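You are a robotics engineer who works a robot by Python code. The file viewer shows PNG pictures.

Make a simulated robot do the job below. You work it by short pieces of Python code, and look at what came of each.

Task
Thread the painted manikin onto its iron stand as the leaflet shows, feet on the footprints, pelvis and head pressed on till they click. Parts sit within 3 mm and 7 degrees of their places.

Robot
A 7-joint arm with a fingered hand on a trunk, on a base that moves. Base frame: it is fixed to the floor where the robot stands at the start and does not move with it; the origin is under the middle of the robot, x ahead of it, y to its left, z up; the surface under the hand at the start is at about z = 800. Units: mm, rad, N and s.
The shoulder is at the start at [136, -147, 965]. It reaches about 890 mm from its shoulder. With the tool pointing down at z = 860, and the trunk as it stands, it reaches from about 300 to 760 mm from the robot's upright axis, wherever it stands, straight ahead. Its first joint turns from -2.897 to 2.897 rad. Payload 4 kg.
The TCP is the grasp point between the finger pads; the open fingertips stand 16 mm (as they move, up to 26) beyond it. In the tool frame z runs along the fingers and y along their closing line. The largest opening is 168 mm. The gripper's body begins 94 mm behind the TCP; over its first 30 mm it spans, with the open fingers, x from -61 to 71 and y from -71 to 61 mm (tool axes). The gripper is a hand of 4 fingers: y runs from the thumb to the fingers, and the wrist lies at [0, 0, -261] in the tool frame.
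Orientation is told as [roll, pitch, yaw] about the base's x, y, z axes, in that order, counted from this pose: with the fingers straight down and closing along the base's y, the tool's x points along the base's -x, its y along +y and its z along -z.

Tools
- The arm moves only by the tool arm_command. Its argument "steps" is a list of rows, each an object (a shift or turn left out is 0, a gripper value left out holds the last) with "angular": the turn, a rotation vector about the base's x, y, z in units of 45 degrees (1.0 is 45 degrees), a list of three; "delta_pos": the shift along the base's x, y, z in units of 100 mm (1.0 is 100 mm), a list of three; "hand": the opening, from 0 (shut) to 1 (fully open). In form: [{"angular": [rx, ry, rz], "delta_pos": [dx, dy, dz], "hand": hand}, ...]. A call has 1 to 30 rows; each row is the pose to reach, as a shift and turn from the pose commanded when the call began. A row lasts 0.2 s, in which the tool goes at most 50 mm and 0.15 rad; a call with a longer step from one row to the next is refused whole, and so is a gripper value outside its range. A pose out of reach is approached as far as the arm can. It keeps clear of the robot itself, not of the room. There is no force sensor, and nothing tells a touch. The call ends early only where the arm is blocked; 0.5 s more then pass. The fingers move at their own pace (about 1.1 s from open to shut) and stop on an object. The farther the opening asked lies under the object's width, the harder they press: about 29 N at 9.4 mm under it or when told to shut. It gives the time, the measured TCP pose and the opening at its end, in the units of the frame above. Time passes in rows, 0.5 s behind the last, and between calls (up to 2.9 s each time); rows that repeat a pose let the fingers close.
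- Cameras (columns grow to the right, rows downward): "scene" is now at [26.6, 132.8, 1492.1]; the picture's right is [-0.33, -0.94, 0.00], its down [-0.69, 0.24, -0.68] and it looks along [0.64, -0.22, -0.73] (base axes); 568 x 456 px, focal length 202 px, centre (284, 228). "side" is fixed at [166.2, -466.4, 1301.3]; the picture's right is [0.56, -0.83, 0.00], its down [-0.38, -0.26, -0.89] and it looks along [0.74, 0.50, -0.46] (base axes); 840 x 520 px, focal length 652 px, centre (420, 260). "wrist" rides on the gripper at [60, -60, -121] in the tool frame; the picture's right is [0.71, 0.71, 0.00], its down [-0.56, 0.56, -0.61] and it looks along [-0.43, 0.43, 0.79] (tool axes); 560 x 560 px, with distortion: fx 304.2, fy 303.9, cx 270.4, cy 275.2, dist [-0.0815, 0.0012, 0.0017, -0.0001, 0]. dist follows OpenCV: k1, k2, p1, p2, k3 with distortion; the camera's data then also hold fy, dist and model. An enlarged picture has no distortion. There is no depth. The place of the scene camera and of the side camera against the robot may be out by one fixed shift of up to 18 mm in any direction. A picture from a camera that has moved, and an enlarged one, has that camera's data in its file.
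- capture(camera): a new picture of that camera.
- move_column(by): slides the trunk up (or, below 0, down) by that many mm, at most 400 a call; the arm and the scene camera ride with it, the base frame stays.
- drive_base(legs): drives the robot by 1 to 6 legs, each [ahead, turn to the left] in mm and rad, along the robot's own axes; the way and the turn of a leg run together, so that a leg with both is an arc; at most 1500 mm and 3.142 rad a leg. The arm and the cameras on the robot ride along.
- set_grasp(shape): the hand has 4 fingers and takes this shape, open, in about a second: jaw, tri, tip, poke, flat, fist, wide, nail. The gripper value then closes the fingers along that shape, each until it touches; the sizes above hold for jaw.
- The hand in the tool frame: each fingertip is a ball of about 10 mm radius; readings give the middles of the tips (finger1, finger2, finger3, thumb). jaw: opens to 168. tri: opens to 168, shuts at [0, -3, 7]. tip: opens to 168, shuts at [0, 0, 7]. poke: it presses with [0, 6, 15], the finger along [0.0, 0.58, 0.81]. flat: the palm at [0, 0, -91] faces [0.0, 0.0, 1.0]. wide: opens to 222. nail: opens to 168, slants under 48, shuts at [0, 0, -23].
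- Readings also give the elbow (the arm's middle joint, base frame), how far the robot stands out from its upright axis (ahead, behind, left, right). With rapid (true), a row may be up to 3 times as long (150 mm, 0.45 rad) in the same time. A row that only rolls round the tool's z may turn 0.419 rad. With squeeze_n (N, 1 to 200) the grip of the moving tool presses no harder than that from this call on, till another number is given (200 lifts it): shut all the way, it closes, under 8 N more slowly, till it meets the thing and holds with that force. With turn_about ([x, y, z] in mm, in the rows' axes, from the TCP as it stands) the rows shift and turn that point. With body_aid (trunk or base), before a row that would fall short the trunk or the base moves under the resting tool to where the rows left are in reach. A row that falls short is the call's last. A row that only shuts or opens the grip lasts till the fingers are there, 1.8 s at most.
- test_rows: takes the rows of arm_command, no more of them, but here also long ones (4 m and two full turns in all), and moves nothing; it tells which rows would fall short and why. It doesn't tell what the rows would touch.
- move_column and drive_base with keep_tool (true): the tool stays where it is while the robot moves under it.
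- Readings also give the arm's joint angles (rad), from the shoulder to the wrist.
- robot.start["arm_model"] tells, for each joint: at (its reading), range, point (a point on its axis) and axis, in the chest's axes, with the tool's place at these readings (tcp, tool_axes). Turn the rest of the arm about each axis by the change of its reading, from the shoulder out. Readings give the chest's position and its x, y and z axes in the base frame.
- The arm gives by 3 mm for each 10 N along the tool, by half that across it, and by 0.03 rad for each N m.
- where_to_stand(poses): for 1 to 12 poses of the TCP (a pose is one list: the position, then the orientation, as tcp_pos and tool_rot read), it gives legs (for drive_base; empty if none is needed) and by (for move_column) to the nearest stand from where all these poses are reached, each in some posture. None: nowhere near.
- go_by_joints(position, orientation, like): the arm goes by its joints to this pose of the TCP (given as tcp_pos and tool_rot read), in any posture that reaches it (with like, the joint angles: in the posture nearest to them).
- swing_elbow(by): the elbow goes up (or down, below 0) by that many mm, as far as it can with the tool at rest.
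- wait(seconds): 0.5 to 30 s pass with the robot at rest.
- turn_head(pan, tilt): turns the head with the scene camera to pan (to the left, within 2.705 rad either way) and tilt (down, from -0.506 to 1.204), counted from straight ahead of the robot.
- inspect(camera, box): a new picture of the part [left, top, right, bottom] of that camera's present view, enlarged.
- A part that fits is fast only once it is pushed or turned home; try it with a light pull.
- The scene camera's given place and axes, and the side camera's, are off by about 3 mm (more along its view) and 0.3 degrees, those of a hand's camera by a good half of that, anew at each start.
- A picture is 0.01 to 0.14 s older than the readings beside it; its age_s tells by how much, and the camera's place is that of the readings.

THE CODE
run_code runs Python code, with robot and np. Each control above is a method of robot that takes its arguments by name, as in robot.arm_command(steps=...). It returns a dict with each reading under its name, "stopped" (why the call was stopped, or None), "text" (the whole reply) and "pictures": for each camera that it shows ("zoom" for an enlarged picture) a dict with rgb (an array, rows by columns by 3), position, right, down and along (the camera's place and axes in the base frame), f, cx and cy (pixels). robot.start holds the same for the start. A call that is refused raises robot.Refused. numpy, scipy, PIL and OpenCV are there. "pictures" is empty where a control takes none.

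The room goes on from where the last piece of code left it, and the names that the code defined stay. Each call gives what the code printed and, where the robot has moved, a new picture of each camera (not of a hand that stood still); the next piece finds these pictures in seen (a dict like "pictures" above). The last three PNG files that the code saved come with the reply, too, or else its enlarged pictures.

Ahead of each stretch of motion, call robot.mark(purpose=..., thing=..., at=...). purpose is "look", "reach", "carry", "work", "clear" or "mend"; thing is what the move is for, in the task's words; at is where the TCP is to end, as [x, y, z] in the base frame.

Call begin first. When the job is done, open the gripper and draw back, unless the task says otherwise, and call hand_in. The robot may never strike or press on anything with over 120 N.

Request:
begin()

```text
The code runs in /workdir/runs/start0.
time_s: 0.0
tcp_pos: [396.2, -130.3, 1083.9]
tool_rot: [0.0, -0.001, 0.0]
width: 167.9
shape: jaw
fingertips: [[92.7, -0.5, 7.2], [0.2, 93.7, 6.7], [-93.8, 0.6, 7.2], [0.7, -92.9, 7.5]]
joint angles: [1.094, -0.997, -0.202, 1.775, -0.588, 1.571, -1.08]
elbow: [119.8, -143.7, 1309.2]
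trunk travel left (down, up): [-529.0, 61.0]
robot x, y, heading: [3.3, -1.9, -0.001]
stands out: [500.0, 255.0, 267.0, 267.0]
chest position: [0.6, -0.5, 1045.4]
chest axes: [[1.0, 0.0, 0.0], [0.0, 1.0, 0.0], [0.0, 0.0, 1.0]]
head pan, tilt: [-0.335, 0.822]
at 0 s; pictures: scene, wrist, side
```

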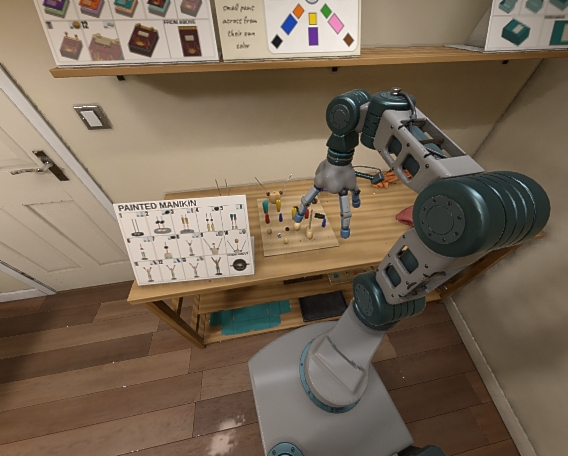

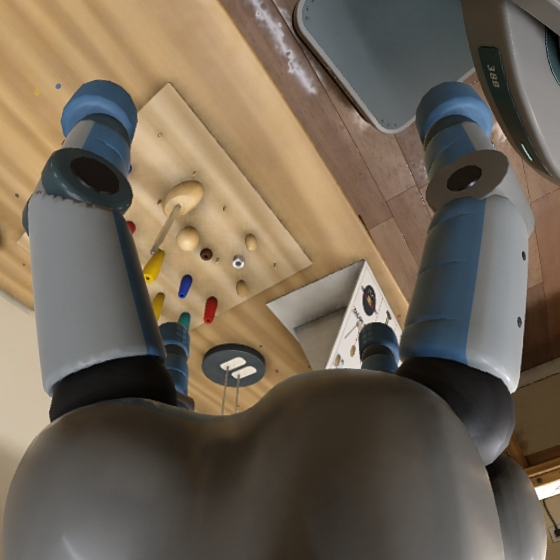

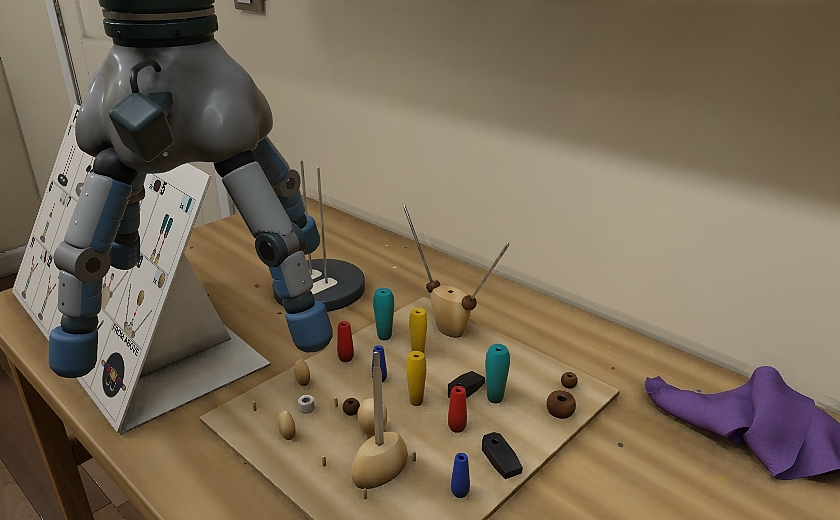

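```python
from PIL import Image
import cv2
print(robot.start.keys())
print(robot.start['arm_model'])
def save(p,name,scale=1):
    im=Image.fromarray(np.asarray(p['rgb']).astype(np.uint8))
    if scale!=1: im=im.resize((int(im.width*scale),int(im.height*scale)),Image.LANCZOS)
    im.save(name)
r=robot.inspect(camera='scene',box=[108,190,262,292])
print(r['text'])
z=r['pictures']['zoom']; print({k:v for k,v in z.items() if k!='rgb'}, z['rgb'].shape)
save(z,'leaf.png')
```

```text
dict_keys(['stopped', 'text', 'time_s', 'tcp_pos', 'tool_rot', 'width', 'shape', 'fingertips', 'joint angles', 'elbow', 'trunk travel left (down, up)', 'robot x, y, heading', 'stands out', 'chest position', 'chest axes', 'head pan, tilt', 'pictures', 'arm_model'])
{'at': [1.0938, -0.99658, -0.20281, 1.7743, -0.5887, 1.5701, -1.07949], 'range': [[-2.86234, 2.86234], [-2.35619, 2.35619], [-1.46608, 2.05949], [0.03491, 2.56563], [-1.46608, 1.46608], [-2.00713, 2.00713], [-3.00197, 3.00197]], 'point': [[60.0, 0.0, -159.7], [136.2, -147.4, -79.7], [136.2, -147.4, 0.1], [118.7, -145.7, 264.2], [329.2, -166.3, 300.0], [395.3, -131.0, 299.9], [395.3, -130.9, 229.9]], 'axis': [[0.0, 0.0, -1.0], [0.0, 0.0, -1.0], [0.0972, 0.9953, 0.0], [0.0972, 0.9953, 0.0], [-0.0008, 0.0001, -1.0], [-0.4718, 0.8817, 0.0004], [-0.0001, 0.0004, -1.0]], 'slides': [False, False, False, False, False, False, False], 'tcp': [395.2, -130.8, 39.2], 'tool_axes': [[-1.0, -0.0001, 0.0001], [-0.0001, 1.0, 0.0004], [-0.0001, 0.0004, -1.0]]}
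3.69 times; it has an f, cx and cy of its own
{'position': array([  26.6,  132.8, 1492.1]), 'right': array([-0.3287, -0.9444,  0.    ]), 'down': array([-0.6921,  0.2409, -0.6804]), 'along': array([ 0.6426, -0.2236, -0.7329]), 'f': 746.0, 'cx': 649.1, 'cy': 180.1, 'age_s': 0.018} (456, 568, 3)
at 0 s; pictures: leaf.png
```

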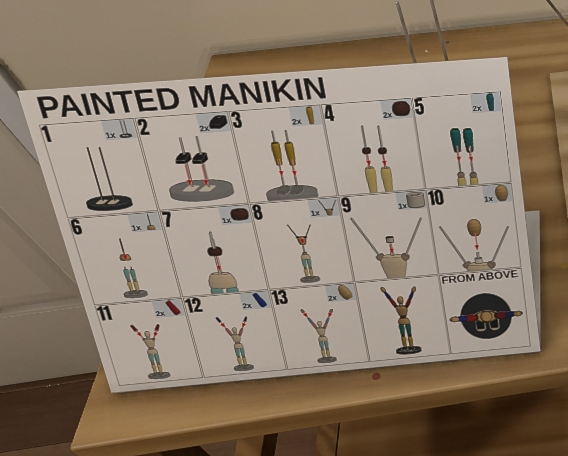

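```python
def zoom(cam,box,name=None,scale=1):
    r=robot.inspect(camera=cam,box=[int(b) for b in box]); z=r['pictures']['zoom']
    if name: save(z,name,scale)
    return z
zoom('scene',[114,205,188,265],'l1.png',2)
zoom('scene',[178,200,252,260],'l2.png',2)
zoom('scene',[182,234,256,294],'l3.png',2)
```

```text
at 0 s; pictures: l1.png, l2.png, l3.png
```

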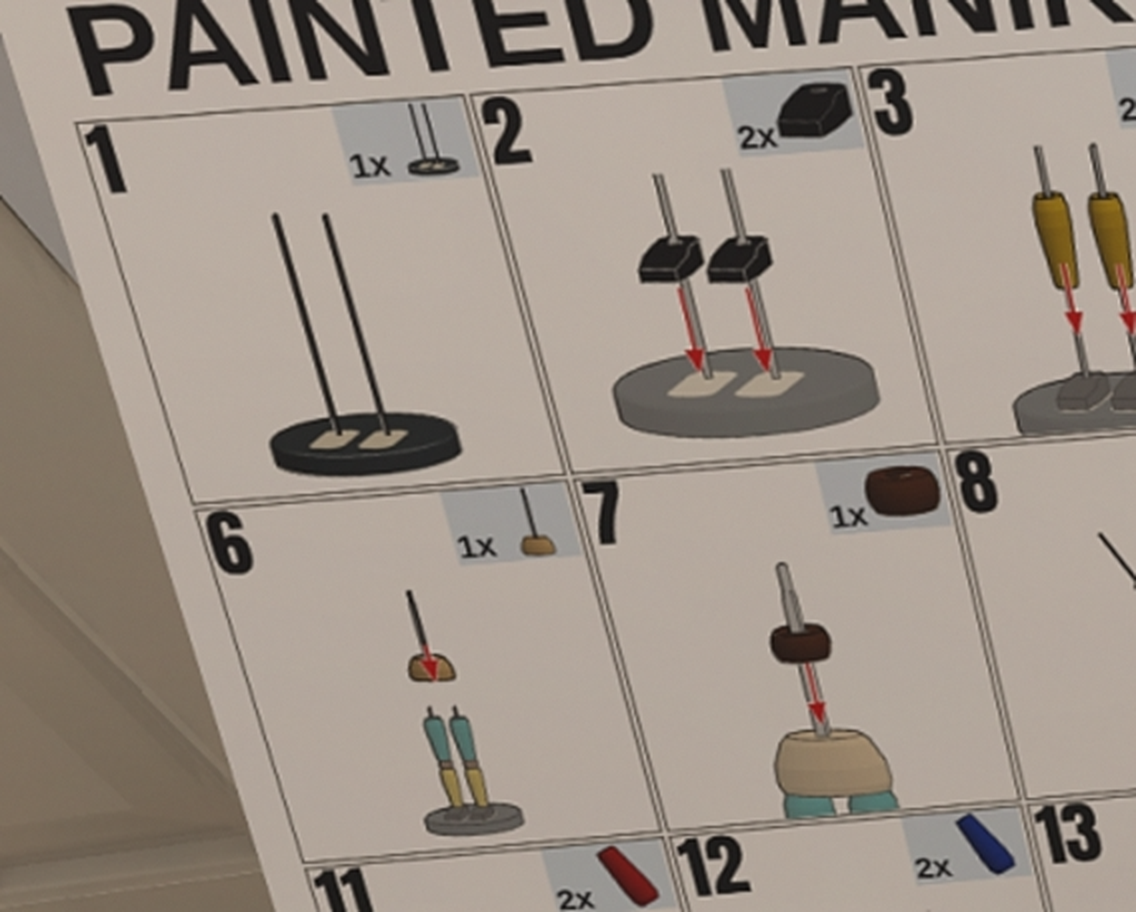

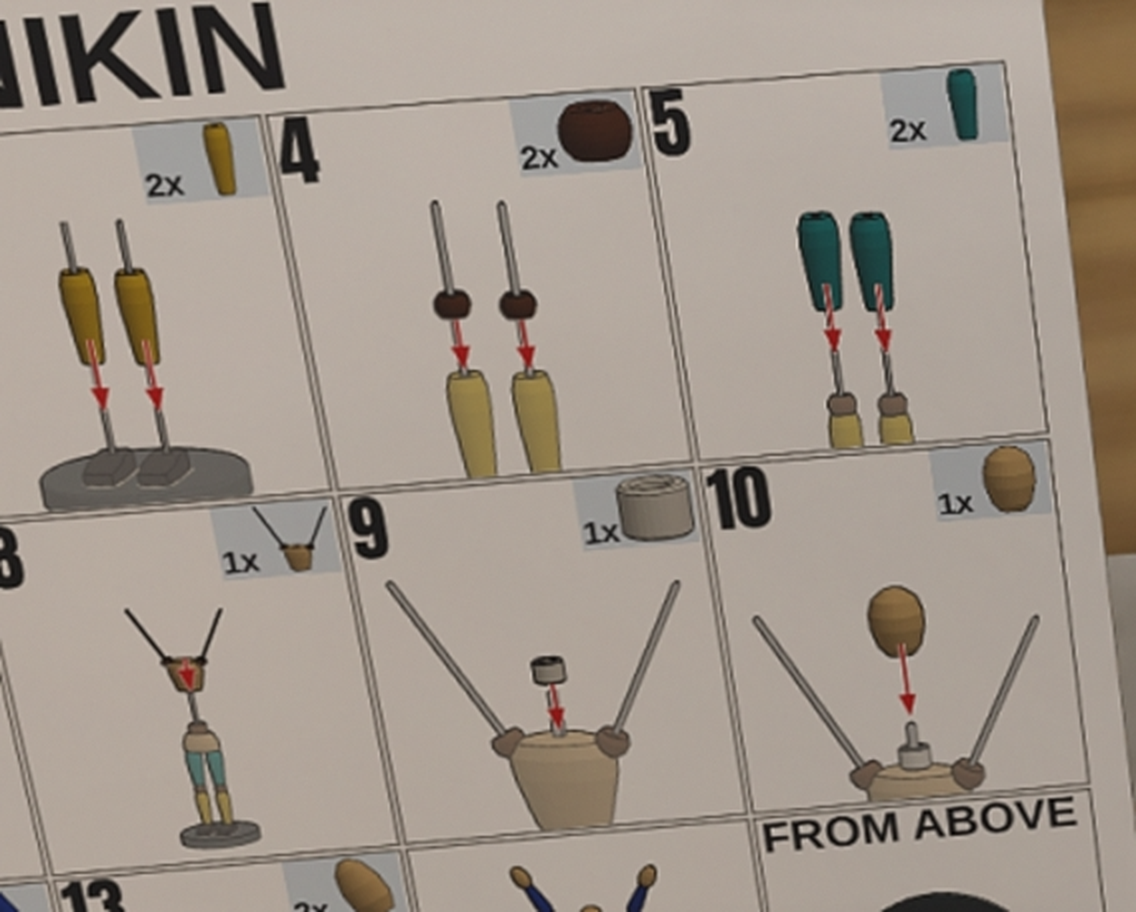

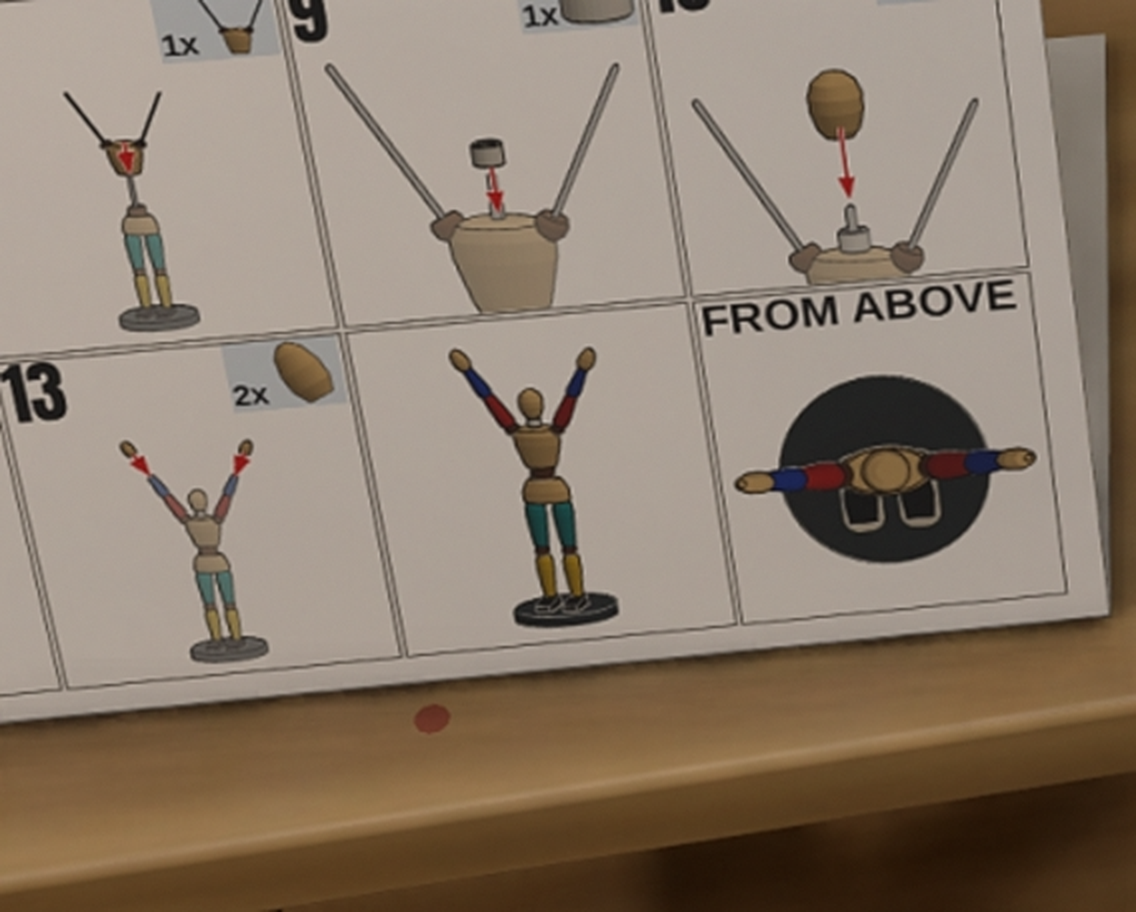

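```python
zoom('scene',[124,234,198,294],'l4.png',2)
zoom('side',[190,270,630,520],'s1.png',1.6)
zoom('scene',[245,170,355,260],'s2.png',2)
```

```text
at 0 s; pictures: l4.png, s1.png, s2.png
```

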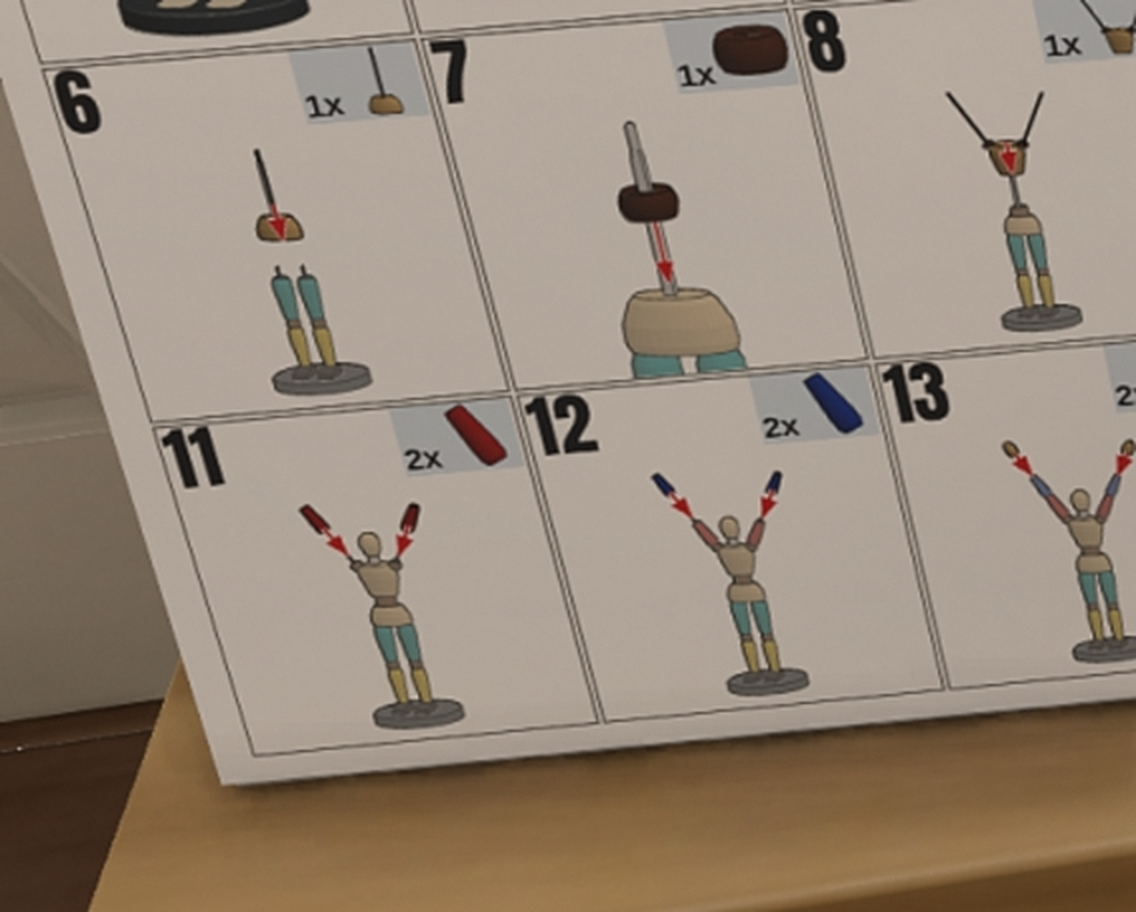

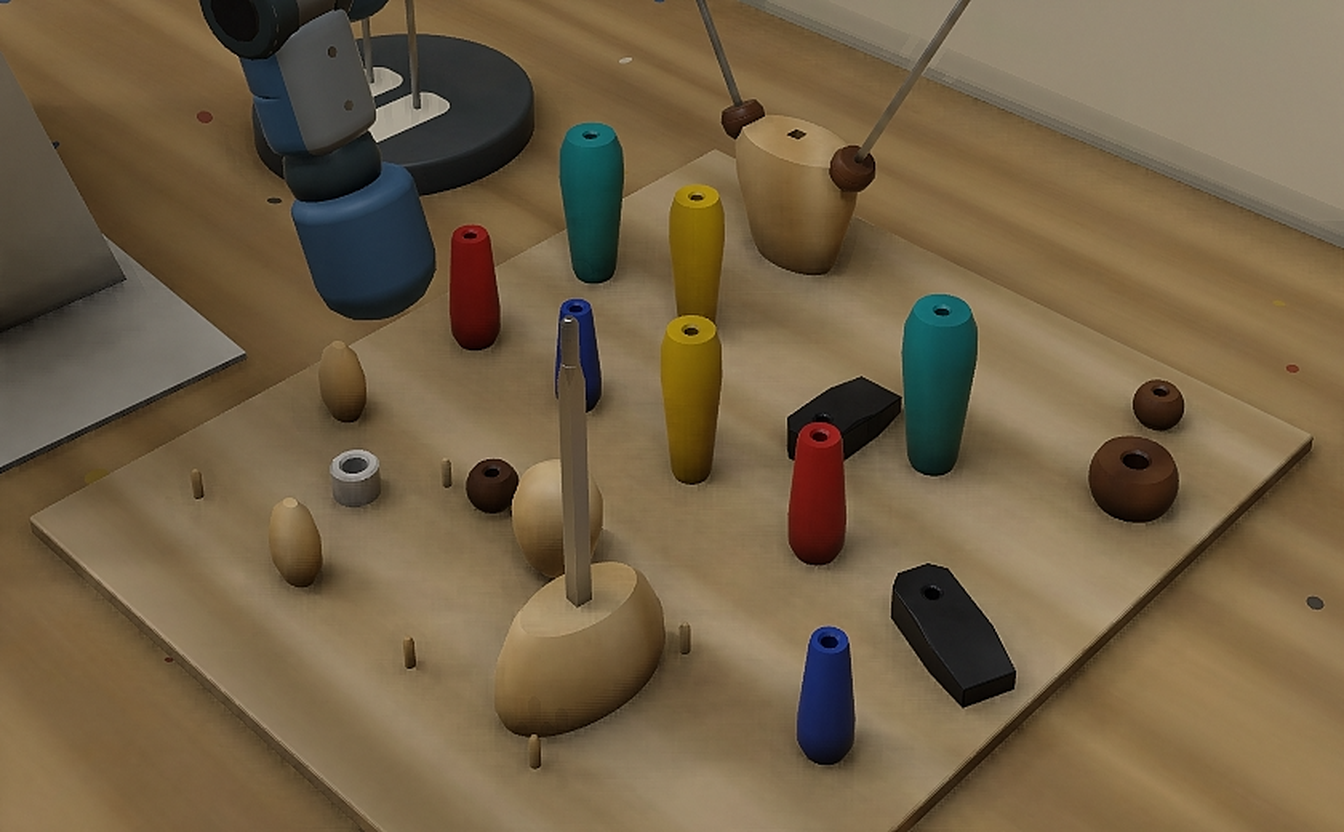

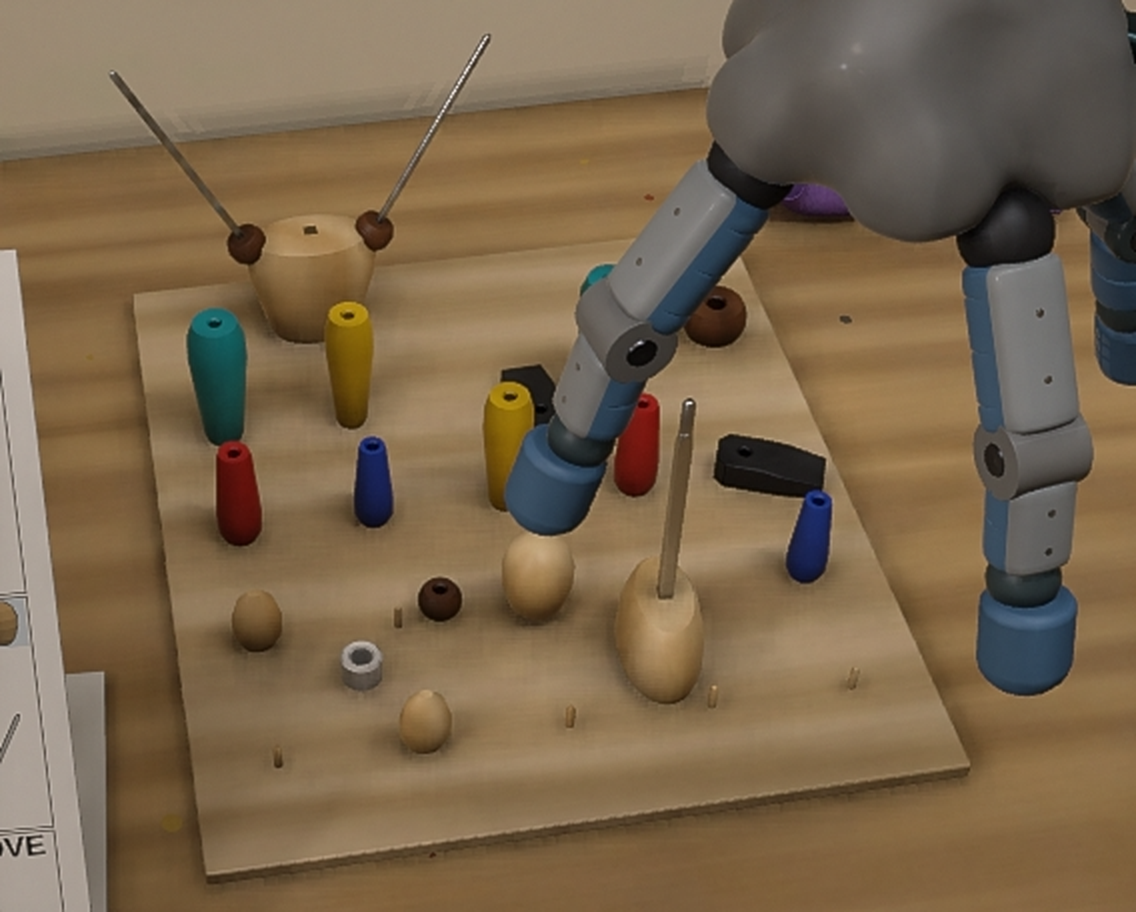

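```python
zs=zoom('side',[250,150,410,320],'a1.png',1.6)
zw=zoom('wrist',[170,310,300,440],'a2.png',1.6)
zc=zoom('scene',[190,165,284,240],'a3.png',2)
for z in (zs,zw,zc): print({k:v for k,v in z.items() if k!='rgb'}, z['rgb'].shape)
for c in ['scene','side','wrist']:
    print(c,{k:v for k,v in robot.start['pictures'][c].items() if k!='rgb'})
```

```text
{'position': array([ 166.2, -466.4, 1301.3]), 'right': array([ 0.5609, -0.8279,  0.    ]), 'down': array([-0.3785, -0.2565, -0.8893]), 'along': array([ 0.7363,  0.4988, -0.4572]), 'f': 1994.4, 'cx': 695.3, 'cy': 336.5, 'age_s': 0.031} (520, 840, 3)
{'position': array([ 335.6, -191.2, 1205.1]), 'right': array([-7.076e-01,  7.066e-01, -4.000e-04]), 'down': array([0.5577, 0.5587, 0.6139]), 'along': array([ 0.434 ,  0.4341, -0.7894]), 'f': 1257.0, 'cx': 431.7, 'cy': -144.1, 'age_s': 0.026} (560, 560, 3)
{'position': array([  26.6,  132.8, 1492.1]), 'right': array([-0.3287, -0.9444,  0.    ]), 'down': array([-0.6921,  0.2409, -0.6804]), 'along': array([ 0.6426, -0.2236, -0.7329]), 'f': 1222.2, 'cx': 568.0, 'cy': 382.1, 'age_s': 0.018} (456, 568, 3)
scene {'position': array([  26.6,  132.8, 1492.1]), 'right': array([-0.3287, -0.9444,  0.    ]), 'down': array([-0.6921,  0.2409, -0.6804]), 'along': array([ 0.6426, -0.2236, -0.7329]), 'f': 202.3, 'cx': 284.0, 'cy': 228.0, 'age_s': 0.018}
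side {'position': array([ 166.2, -466.4, 1301.3]), 'right': array([ 0.5609, -0.8279,  0.    ]), 'down': array([-0.3785, -0.2565, -0.8893]), 'along': array([ 0.7363,  0.4988, -0.4572]), 'f': 652.0, 'cx': 420.0, 'cy': 260.0, 'age_s': 0.031}
wrist {'position': array([ 335.6, -191.2, 1205.1]), 'right': array([-7.076e-01,  7.066e-01, -4.000e-04]), 'down': array([0.5577, 0.5587, 0.6139]), 'along': array([ 0.434 ,  0.4341, -0.7894]), 'f': 304.2, 'cx': 270.4, 'cy': 275.2, 'fy': 303.9, 'dist': array([-0.0815,  0.0012,  0.0017, -0.0001,  0.    ]), 'model': 'radial', 'age_s': 0.026}
at 0 s; pictures: a1.png, a2.png, a3.png
```

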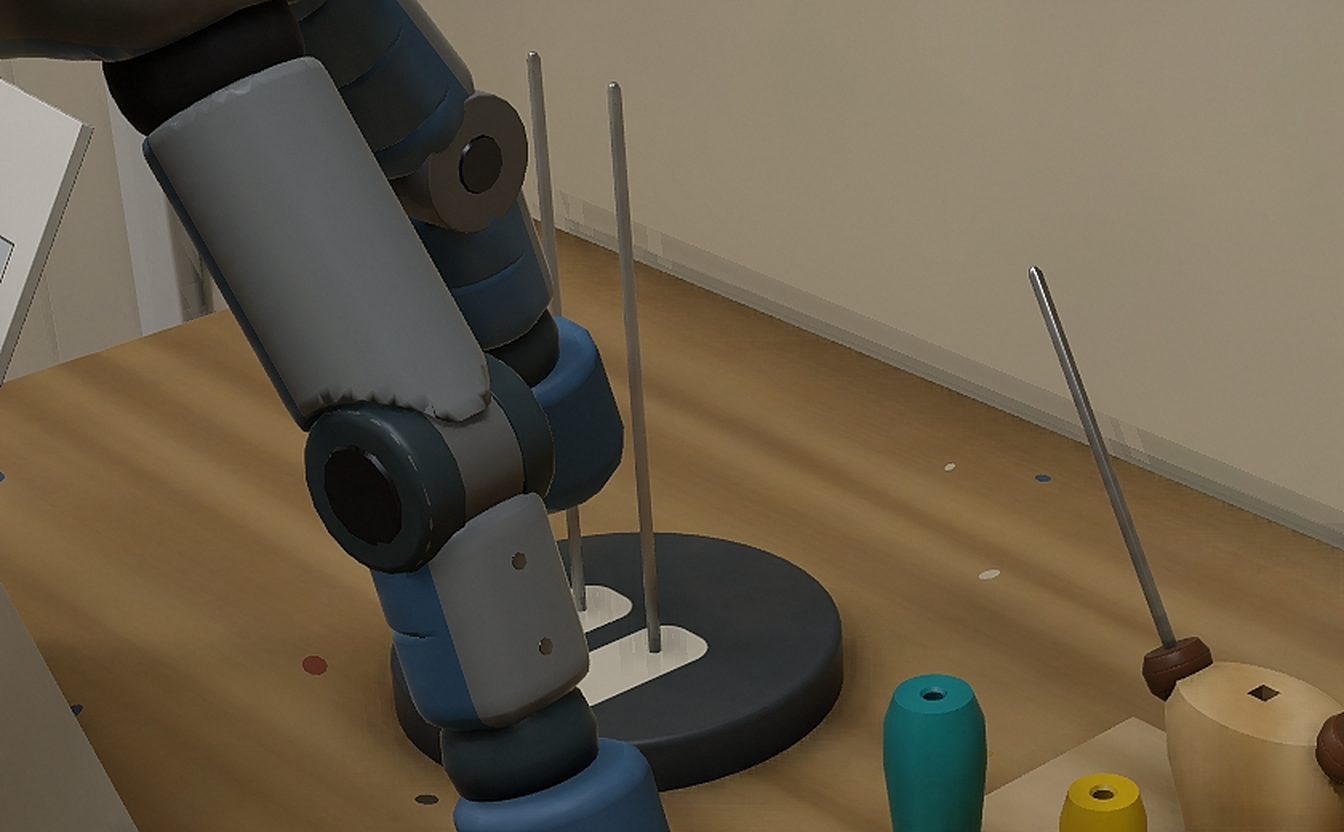

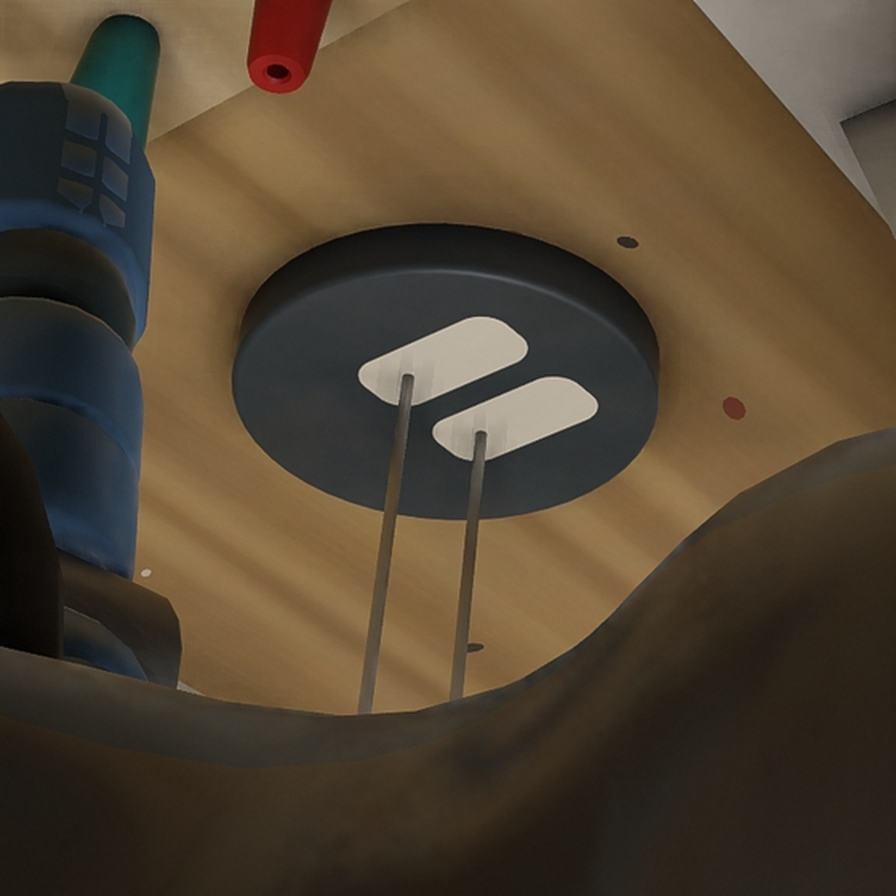

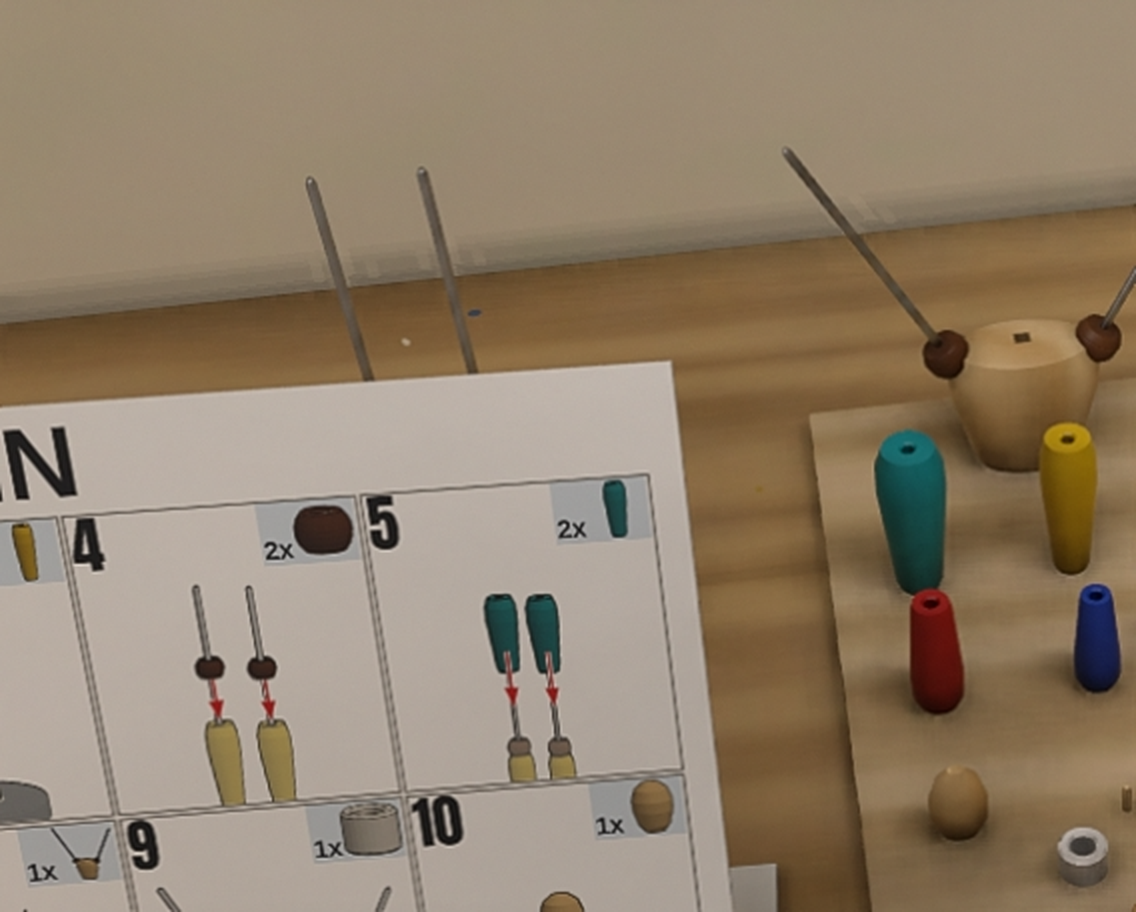

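```python
from scipy.spatial.transform import Rotation as Rot
from scipy.optimize import least_squares
from PIL import ImageDraw
np.set_printoptions(precision=2,suppress=True,linewidth=160)
def camR(p):
    R=np.array([p['right'],p['down'],p['along']],float)
    U,_,Vt=np.linalg.svd(R); return U@Vt
def ray(p,u,v):
    if 'dist' in p:
        K=np.array([[p['f'],0,p['cx']],[0,p['fy'],p['cy']],[0,0,1.]])
        x,y=cv2.undistortPoints(np.array([[[u,v]]],float),K,np.array(p['dist']))[0,0]
    else: x,y=(u-p['cx'])/p['f'],(v-p['cy'])/p['f']
    d=camR(p).T@np.array([x,y,1.]); return np.array(p['position'],float),d/np.linalg.norm(d)
def proj(p,X):
    X=np.atleast_2d(np.array(X,float)); c=(X-p['position'])@camR(p).T
    if 'dist' in p:
        K=np.array([[p['f'],0,p['cx']],[0,p['fy'],p['cy']],[0,0,1.]])
        o=cv2.projectPoints(c,np.zeros(3),np.zeros(3),K,np.array(p['dist']))[0][:,0]
    else: o=np.c_[p['f']*c[:,0]/c[:,2]+p['cx'],p['f']*c[:,1]/c[:,2]+p['cy']]
    return o[0] if len(o)==1 else o
def tri(rays):
    A=np.zeros((3,3));b=np.zeros(3)
    for o,d in rays:
        M=np.eye(3)-np.outer(d,d);A+=M;b+=M@o
    X=np.linalg.solve(A,b)
    return X,[float(np.linalg.norm(np.cross(X-o,d))) for o,d in rays]
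def onz(r,z): o,d=r; return o+d*(z-o[2])/d[2]
Z={}
Z['s1']=zoom('side',[190,270,630,520]); Z['c1']=zoom('scene',[245,170,355,260])
Z['w1']=zoom('wrist',[110,160,290,340],'w1.png',2)
pts={'tealL':((590,135),(215,323)),'yelA':((697,196),(349,315)),'yelB':((691,331),(510,396)),'redL':((470,235),(235,453)),
'redR':((820,435),(644,404)),'blueL':((576,307),(373,446)),'blueR':((829,640),(818,500)),'waist':((1136,460),(717,303)),'footR':((932,593),(745,451)),
'neck':((355,464),(362,656)),'kneeA':((492,472),(440,594)),'chest':((796,134),(310,230)),'corner':((32,518),(207,877))}
for k,(a,b) in pts.items():
    print(k,*tri([ray(Z['s1'],a[0]/1.6,a[1]/1.6),ray(Z['c1'],b[0]/2,b[1]/2)]))
print('rodL',tri([ray(zs,533/1.6,53/1.6),ray(zc,310/2,179/2)]))
print('rodR',tri([ray(zs,614/1.6,83/1.6),ray(zc,422/2,169/2)]))
print('rodRbase',tri([ray(zs,655/1.6,651/1.6),ray(zw,408/1.6,376/1.6)]))
print('rodLbase',tri([ray(zs,581/1.6,609/1.6),ray(zw,481/1.6,433/1.6)]))
```

```text
tealL [738.62 -23.09 886.67] [2.4884421675876225, 2.488442167587594]
yelA [728.45 -84.02 882.98] [2.3212964547476673, 2.3212964547477464]
yelB [ 651.5  -133.93  883.15] [2.490014828322505, 2.49001482832232]
redL [672.09 -12.43 868.44] [2.079193662724431, 2.079193662724405]
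redR [ 640.41 -194.77  870.38] [2.0718627632208664, 2.0718627632207465]
blueL [661.95 -73.15 863.11] [1.9407213349000785, 1.9407213349001797]
blueR [ 564.18 -244.14  864.81] [2.0721039794105325, 2.072103979410311]
waist [ 728.69 -276.17  837.91] [2.649994983731763, 2.6499949837318124]
footR [ 631.02 -245.49  833.47] [2.4827576543939527, 2.4827576543938537]
neck [573.19 -38.   830.74] [1.4839527847810934, 1.4839527847813552]
kneeA [597.64 -82.02 829.95] [0.8320787997622269, 0.8320787997624413]
chest [799.09 -87.14 879.37] [2.832910609380236, 2.8329106093801393]
corner [497.49  52.68 814.48] [0.5631336171008472, 0.5631336171008586]
rodL (array([ 802.98,  165.16, 1007.81]), [2.5487646556769485, 2.5487646556767833])
rodR (array([ 795.93,  127.7 , 1008.08]), [2.5689623354754207, 2.568962335475462])
rodRbase (array([793.  , 132.5 , 818.13]), [5.514221354870904, 5.514221354870824])
rodLbase (array([799.21, 168.96, 818.87]), [5.697754275560863, 5.697754275560752])
at 0 s; pictures: w1.png
```

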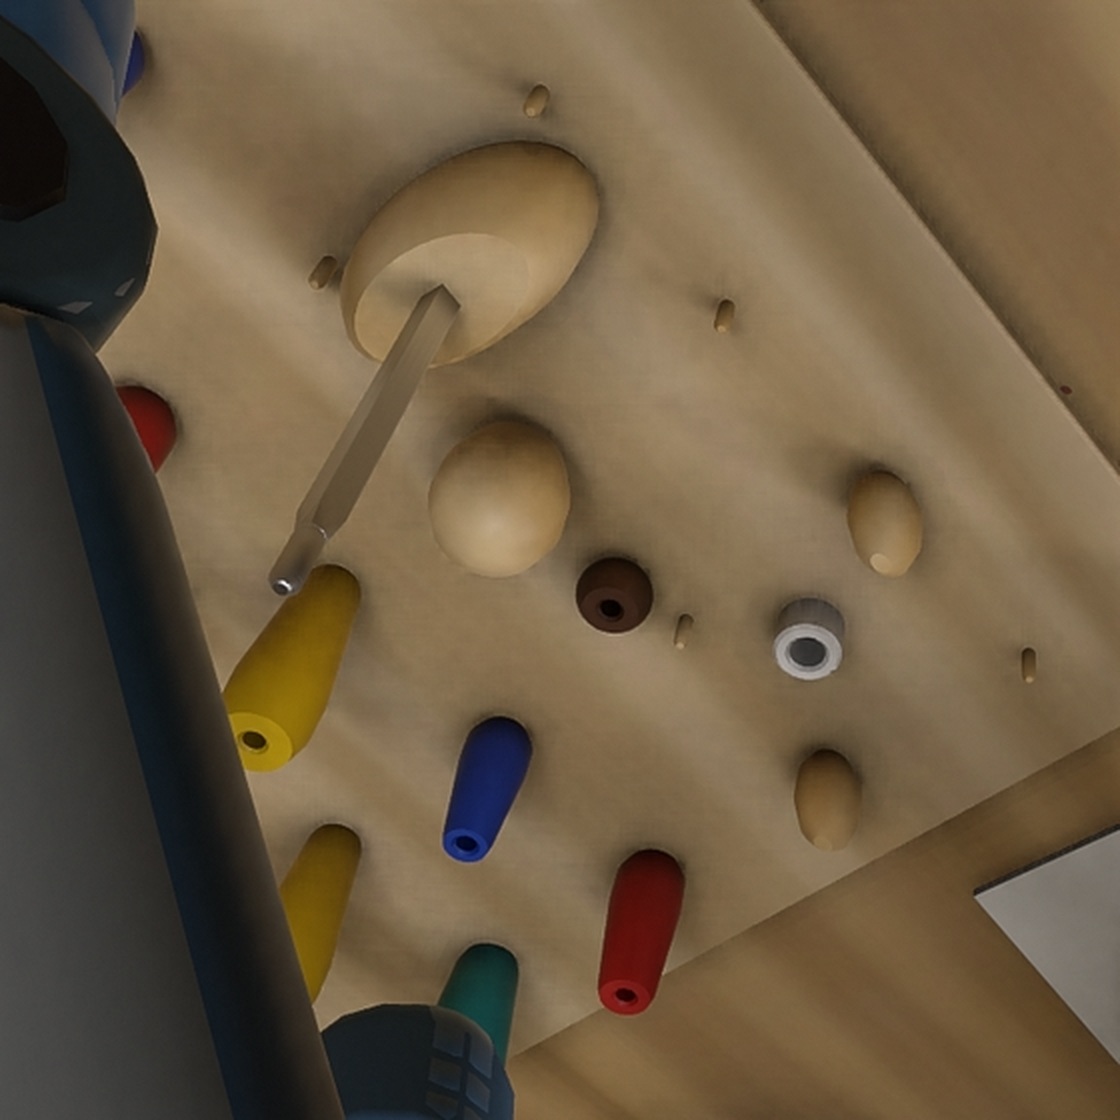

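```python
Z['c2']=zoom('scene',[110,230,460,456],'e1.png',2)
Z['c3']=zoom('scene',[30,0,560,230],'e2.png',2)
Z['s2']=zoom('side',[0,0,400,440],'e3.png',1.8)
```

```text
at 0 s; pictures: e1.png, e2.png, e3.png
```

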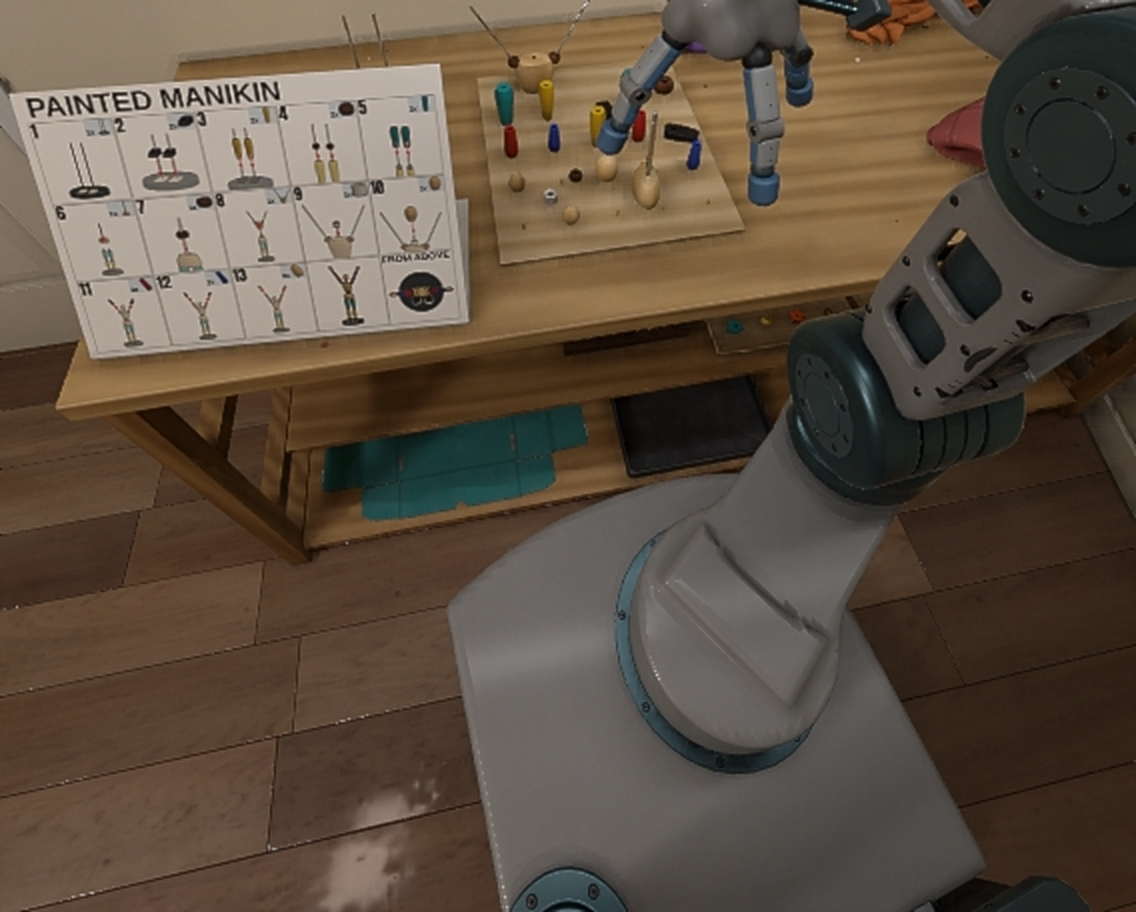

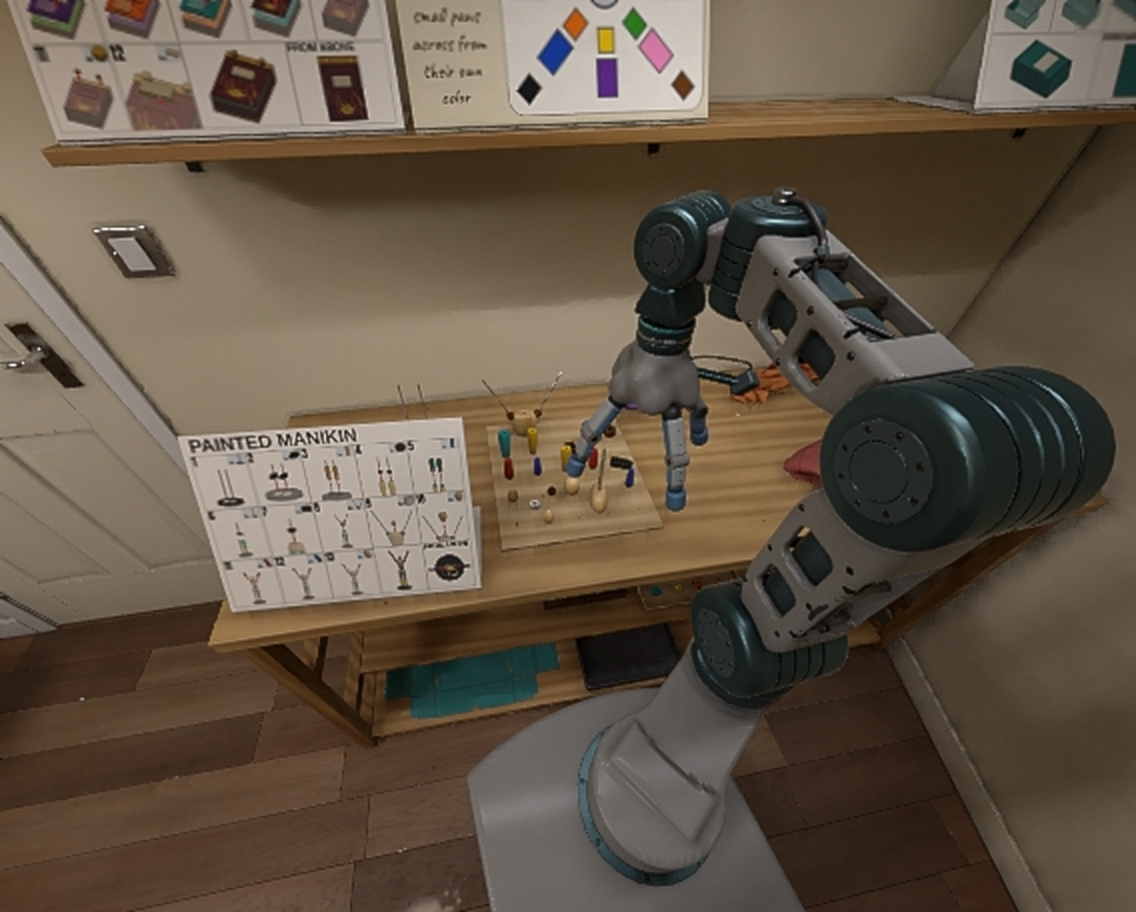

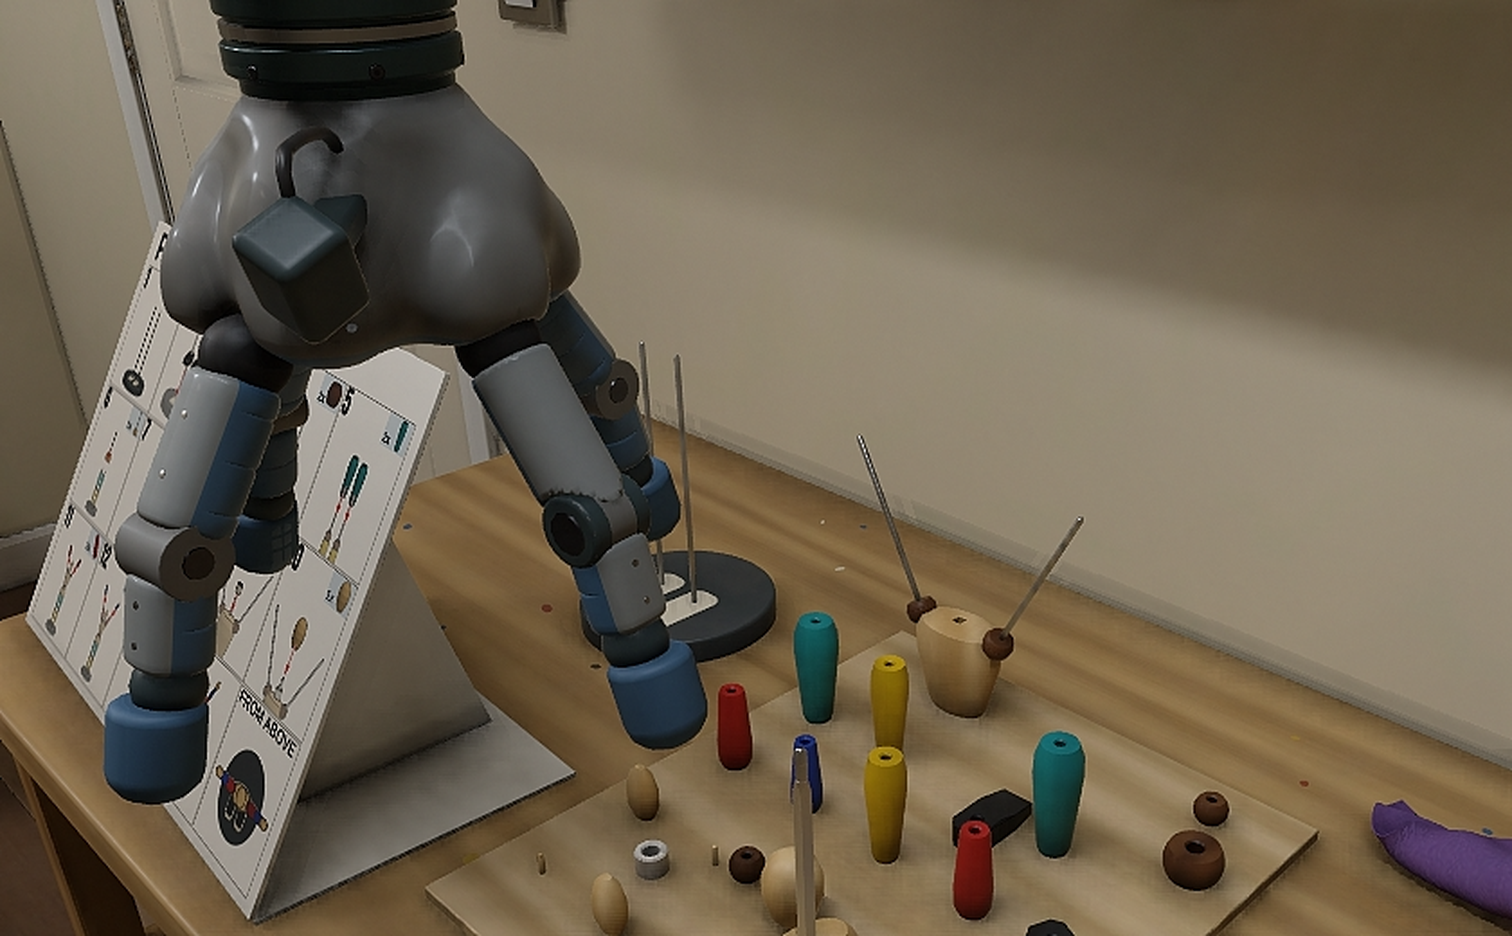

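```python
c2,c3,s2=Z['c2'],Z['c3'],Z['s2']
T=811
print('table front',onz(ray(c2,57/2,407/2),T),onz(ray(c2,870/2,282/2),T), onz(ray(c3,1100/2,498/2),T))
print('table back',onz(ray(c2,180/2,62/2),T),onz(ray(c2,660/2,28/2),T))
print('board',[onz(ray(c2,u/2,v/2),815) for u,v in [(500,264),(745,229),(478,77),(675,61)]])
print('leaf TR',tri([ray(c2,440/2,65/2),ray(s2,443/1.8,373/1.8)]),'BR',tri([ray(c2,468/2,322/2),ray(s2,250/1.8,917/1.8)]),'TL',tri([ray(c2,10/2,94/2),ray(s2,162/1.8,222/1.8)]),'BL',tri([ray(c2,92/2,358/2),ray(s2,28/1.8,620/1.8)]))
print('leaf foot back',onz(ray(s2,574/1.8,773/1.8),T))
print('leg foot',onz(ray(c2,305/2,562/2),0),onz(ray(c2,1075/2,415/2),0))
a=onz(ray(c2,180/2,62/2),T);b=onz(ray(c2,660/2,28/2),T)
t=(b-a)/np.linalg.norm(b-a); n=np.array([-t[1],t[0],0]); print(t,n,np.degrees(np.arctan2(n[1],n[0])),n@a)
def onplane(r,n,c): o,d=r; return o+d*(c-n@o)/(n@d)
for off in (0,100,150,200,250):
    print(off,'shelf front top',onplane(ray(c3,44/2,150/2),n,n@a+20-off),onplane(ray(c3,700/2,127/2),n,n@a+20-off))
print('bracket on wall',onplane(ray(c3,196/2,170/2),n,n@a+20),onplane(ray(c3,655/2,152/2),n,n@a+20))
print('shelf back top',onplane(ray(c3,800/2,101/2),n,n@a+20))
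for zz in (700,750,800,850):
    print(zz,[onz(ray(c2,u/2,v/2),zz) for u,v in [(448,607),(560,515),(700,475),(985,862)]])
```

```text
table front [479.4  546.48 811.  ] [ 327.28 -367.67  811.  ] [  214.63 -1168.63   811.  ]
table back [1073.44  451.42  811.  ] [ 898.01 -349.62  811.  ]
board [array([499.2 ,  53.77, 815.  ]), array([ 447.51, -262.13,  815.  ]), array([865.68,  -9.82, 815.  ]), array([ 798.6 , -330.62,  815.  ])]
leaf TR (array([ 576.73,   76.82, 1071.12]), [2.0908719653105297, 2.090871965310559]) BR (array([433.14, 110.36, 813.33]), [0.5978974237860109, 0.5978974237859149]) TL (array([ 674.82,  486.43, 1068.48]), [1.7267599151505935, 1.7267599151509254]) BL (array([528.45, 518.78, 810.65]), [0.9321567082497727, 0.9321567082495669])
leaf foot back [614.61  65.43 811.  ]
leg foot [501.07 517.52   0.  ] [  225.15 -1182.99     0.  ]
[-0.21 -0.98  0.  ] [ 0.98 -0.21  0.  ] -12.352887490886731 952.0168243052566
0 shelf front top [1128.93  611.28 1349.93] [ 892.71 -467.31 1362.04]
100 shelf front top [1015.8   562.18 1364.52] [ 803.83 -405.73 1375.39]
150 shelf front top [ 959.24  537.63 1371.81] [ 759.39 -374.94 1382.06]
200 shelf front top [ 902.68  513.08 1379.11] [ 714.95 -344.14 1388.74]
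250 shelf front top [ 846.12  488.52 1386.4 ] [ 670.5  -313.35 1395.41]
bracket on wall [1082.68  400.11 1318.31] [ 909.23 -391.88 1327.27]
shelf back top [ 854.94 -639.8  1395.37]
700 [array([188.9 , 202.38, 700.  ]), array([232.89,  66.66, 700.  ]), array([219.93, -99.44, 700.  ]), array([-134.84, -181.7 ,  700.  ])]
750 [array([178.66, 197.99, 750.  ]), array([219.87,  70.83, 750.  ]), array([207.73, -84.78, 750.  ]), array([-124.65, -161.85,  750.  ])]
800 [array([168.41, 193.6 , 800.  ]), array([206.85,  75.01, 800.  ]), array([195.53, -70.12, 800.  ]), array([-114.46, -142.  ,  800.  ])]
850 [array([158.17, 189.21, 850.  ]), array([193.83,  79.18, 850.  ]), array([183.32, -55.46, 850.  ]), array([-104.27, -122.14,  850.  ])]
at 0 s; pictures: none, as the robot has not moved
```

```python
AM=robot.start['arm_model']
q0=np.array(AM['at']);AP=np.array(AM['point']);AA=np.array(AM['axis']);AA/=np.linalg.norm(AA,axis=1)[:,None];RNG=np.array(AM['range'])
R0=np.array([[-1,0,0],[0,1,0],[0,0,-1.]])
def fk(q):
    R=np.eye(3);t=np.zeros(3);P=[];A=[]
    for i in range(7):
        p=R@AP[i]+t;a=R@AA[i];P.append(p);A.append(a)
        Ri=Rot.from_rotvec(a*(q[i]-q0[i])).as_matrix()
        R=Ri@R;t=Ri@(t-p)+p
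    return R@np.array(AM['tcp'])+t,R@np.array(AM['tool_axes']).T,np.array(P),np.array(A)
def rpy2R(r): return Rot.from_euler('xyz',r).as_matrix()@R0
def R2rpy(R): return Rot.from_matrix(R@R0.T).as_euler('xyz')
print(fk(q0)[:2])
poses=[[631,-245,825,0,0,0],[765,-265,822,0,0,0],[799,-87,860,0,0,0],[800,146,1065,0,0,0],[800,146,1185,0,0,0],[800,146,930,0,0,0]]
print(robot.where_to_stand(poses=poses))
poses+= [[820,260,1245,-0.52,0,-0.17],[780,30,1245,0.52,0,-0.17]]
print(robot.where_to_stand(poses=poses))
zoom('scene',[40,30,180,130],'f1.png',2);zoom('scene',[320,10,520,110],'f2.png',2)
```

```text
(array([ 395.2, -130.8,   39.2]), array([[-1., -0., -0.],
       [-0.,  1.,  0.],
       [ 0.,  0., -1.]]))
{'stopped': None, 'text': 'legs: None\nby: None', 'legs': None, 'by': None, 'pictures': {}}
{'stopped': None, 'text': 'legs: None\nby: None', 'legs': None, 'by': None, 'pictures': {}}
at 0 s; pictures: scene, wrist, side, f1.png, f2.png
```

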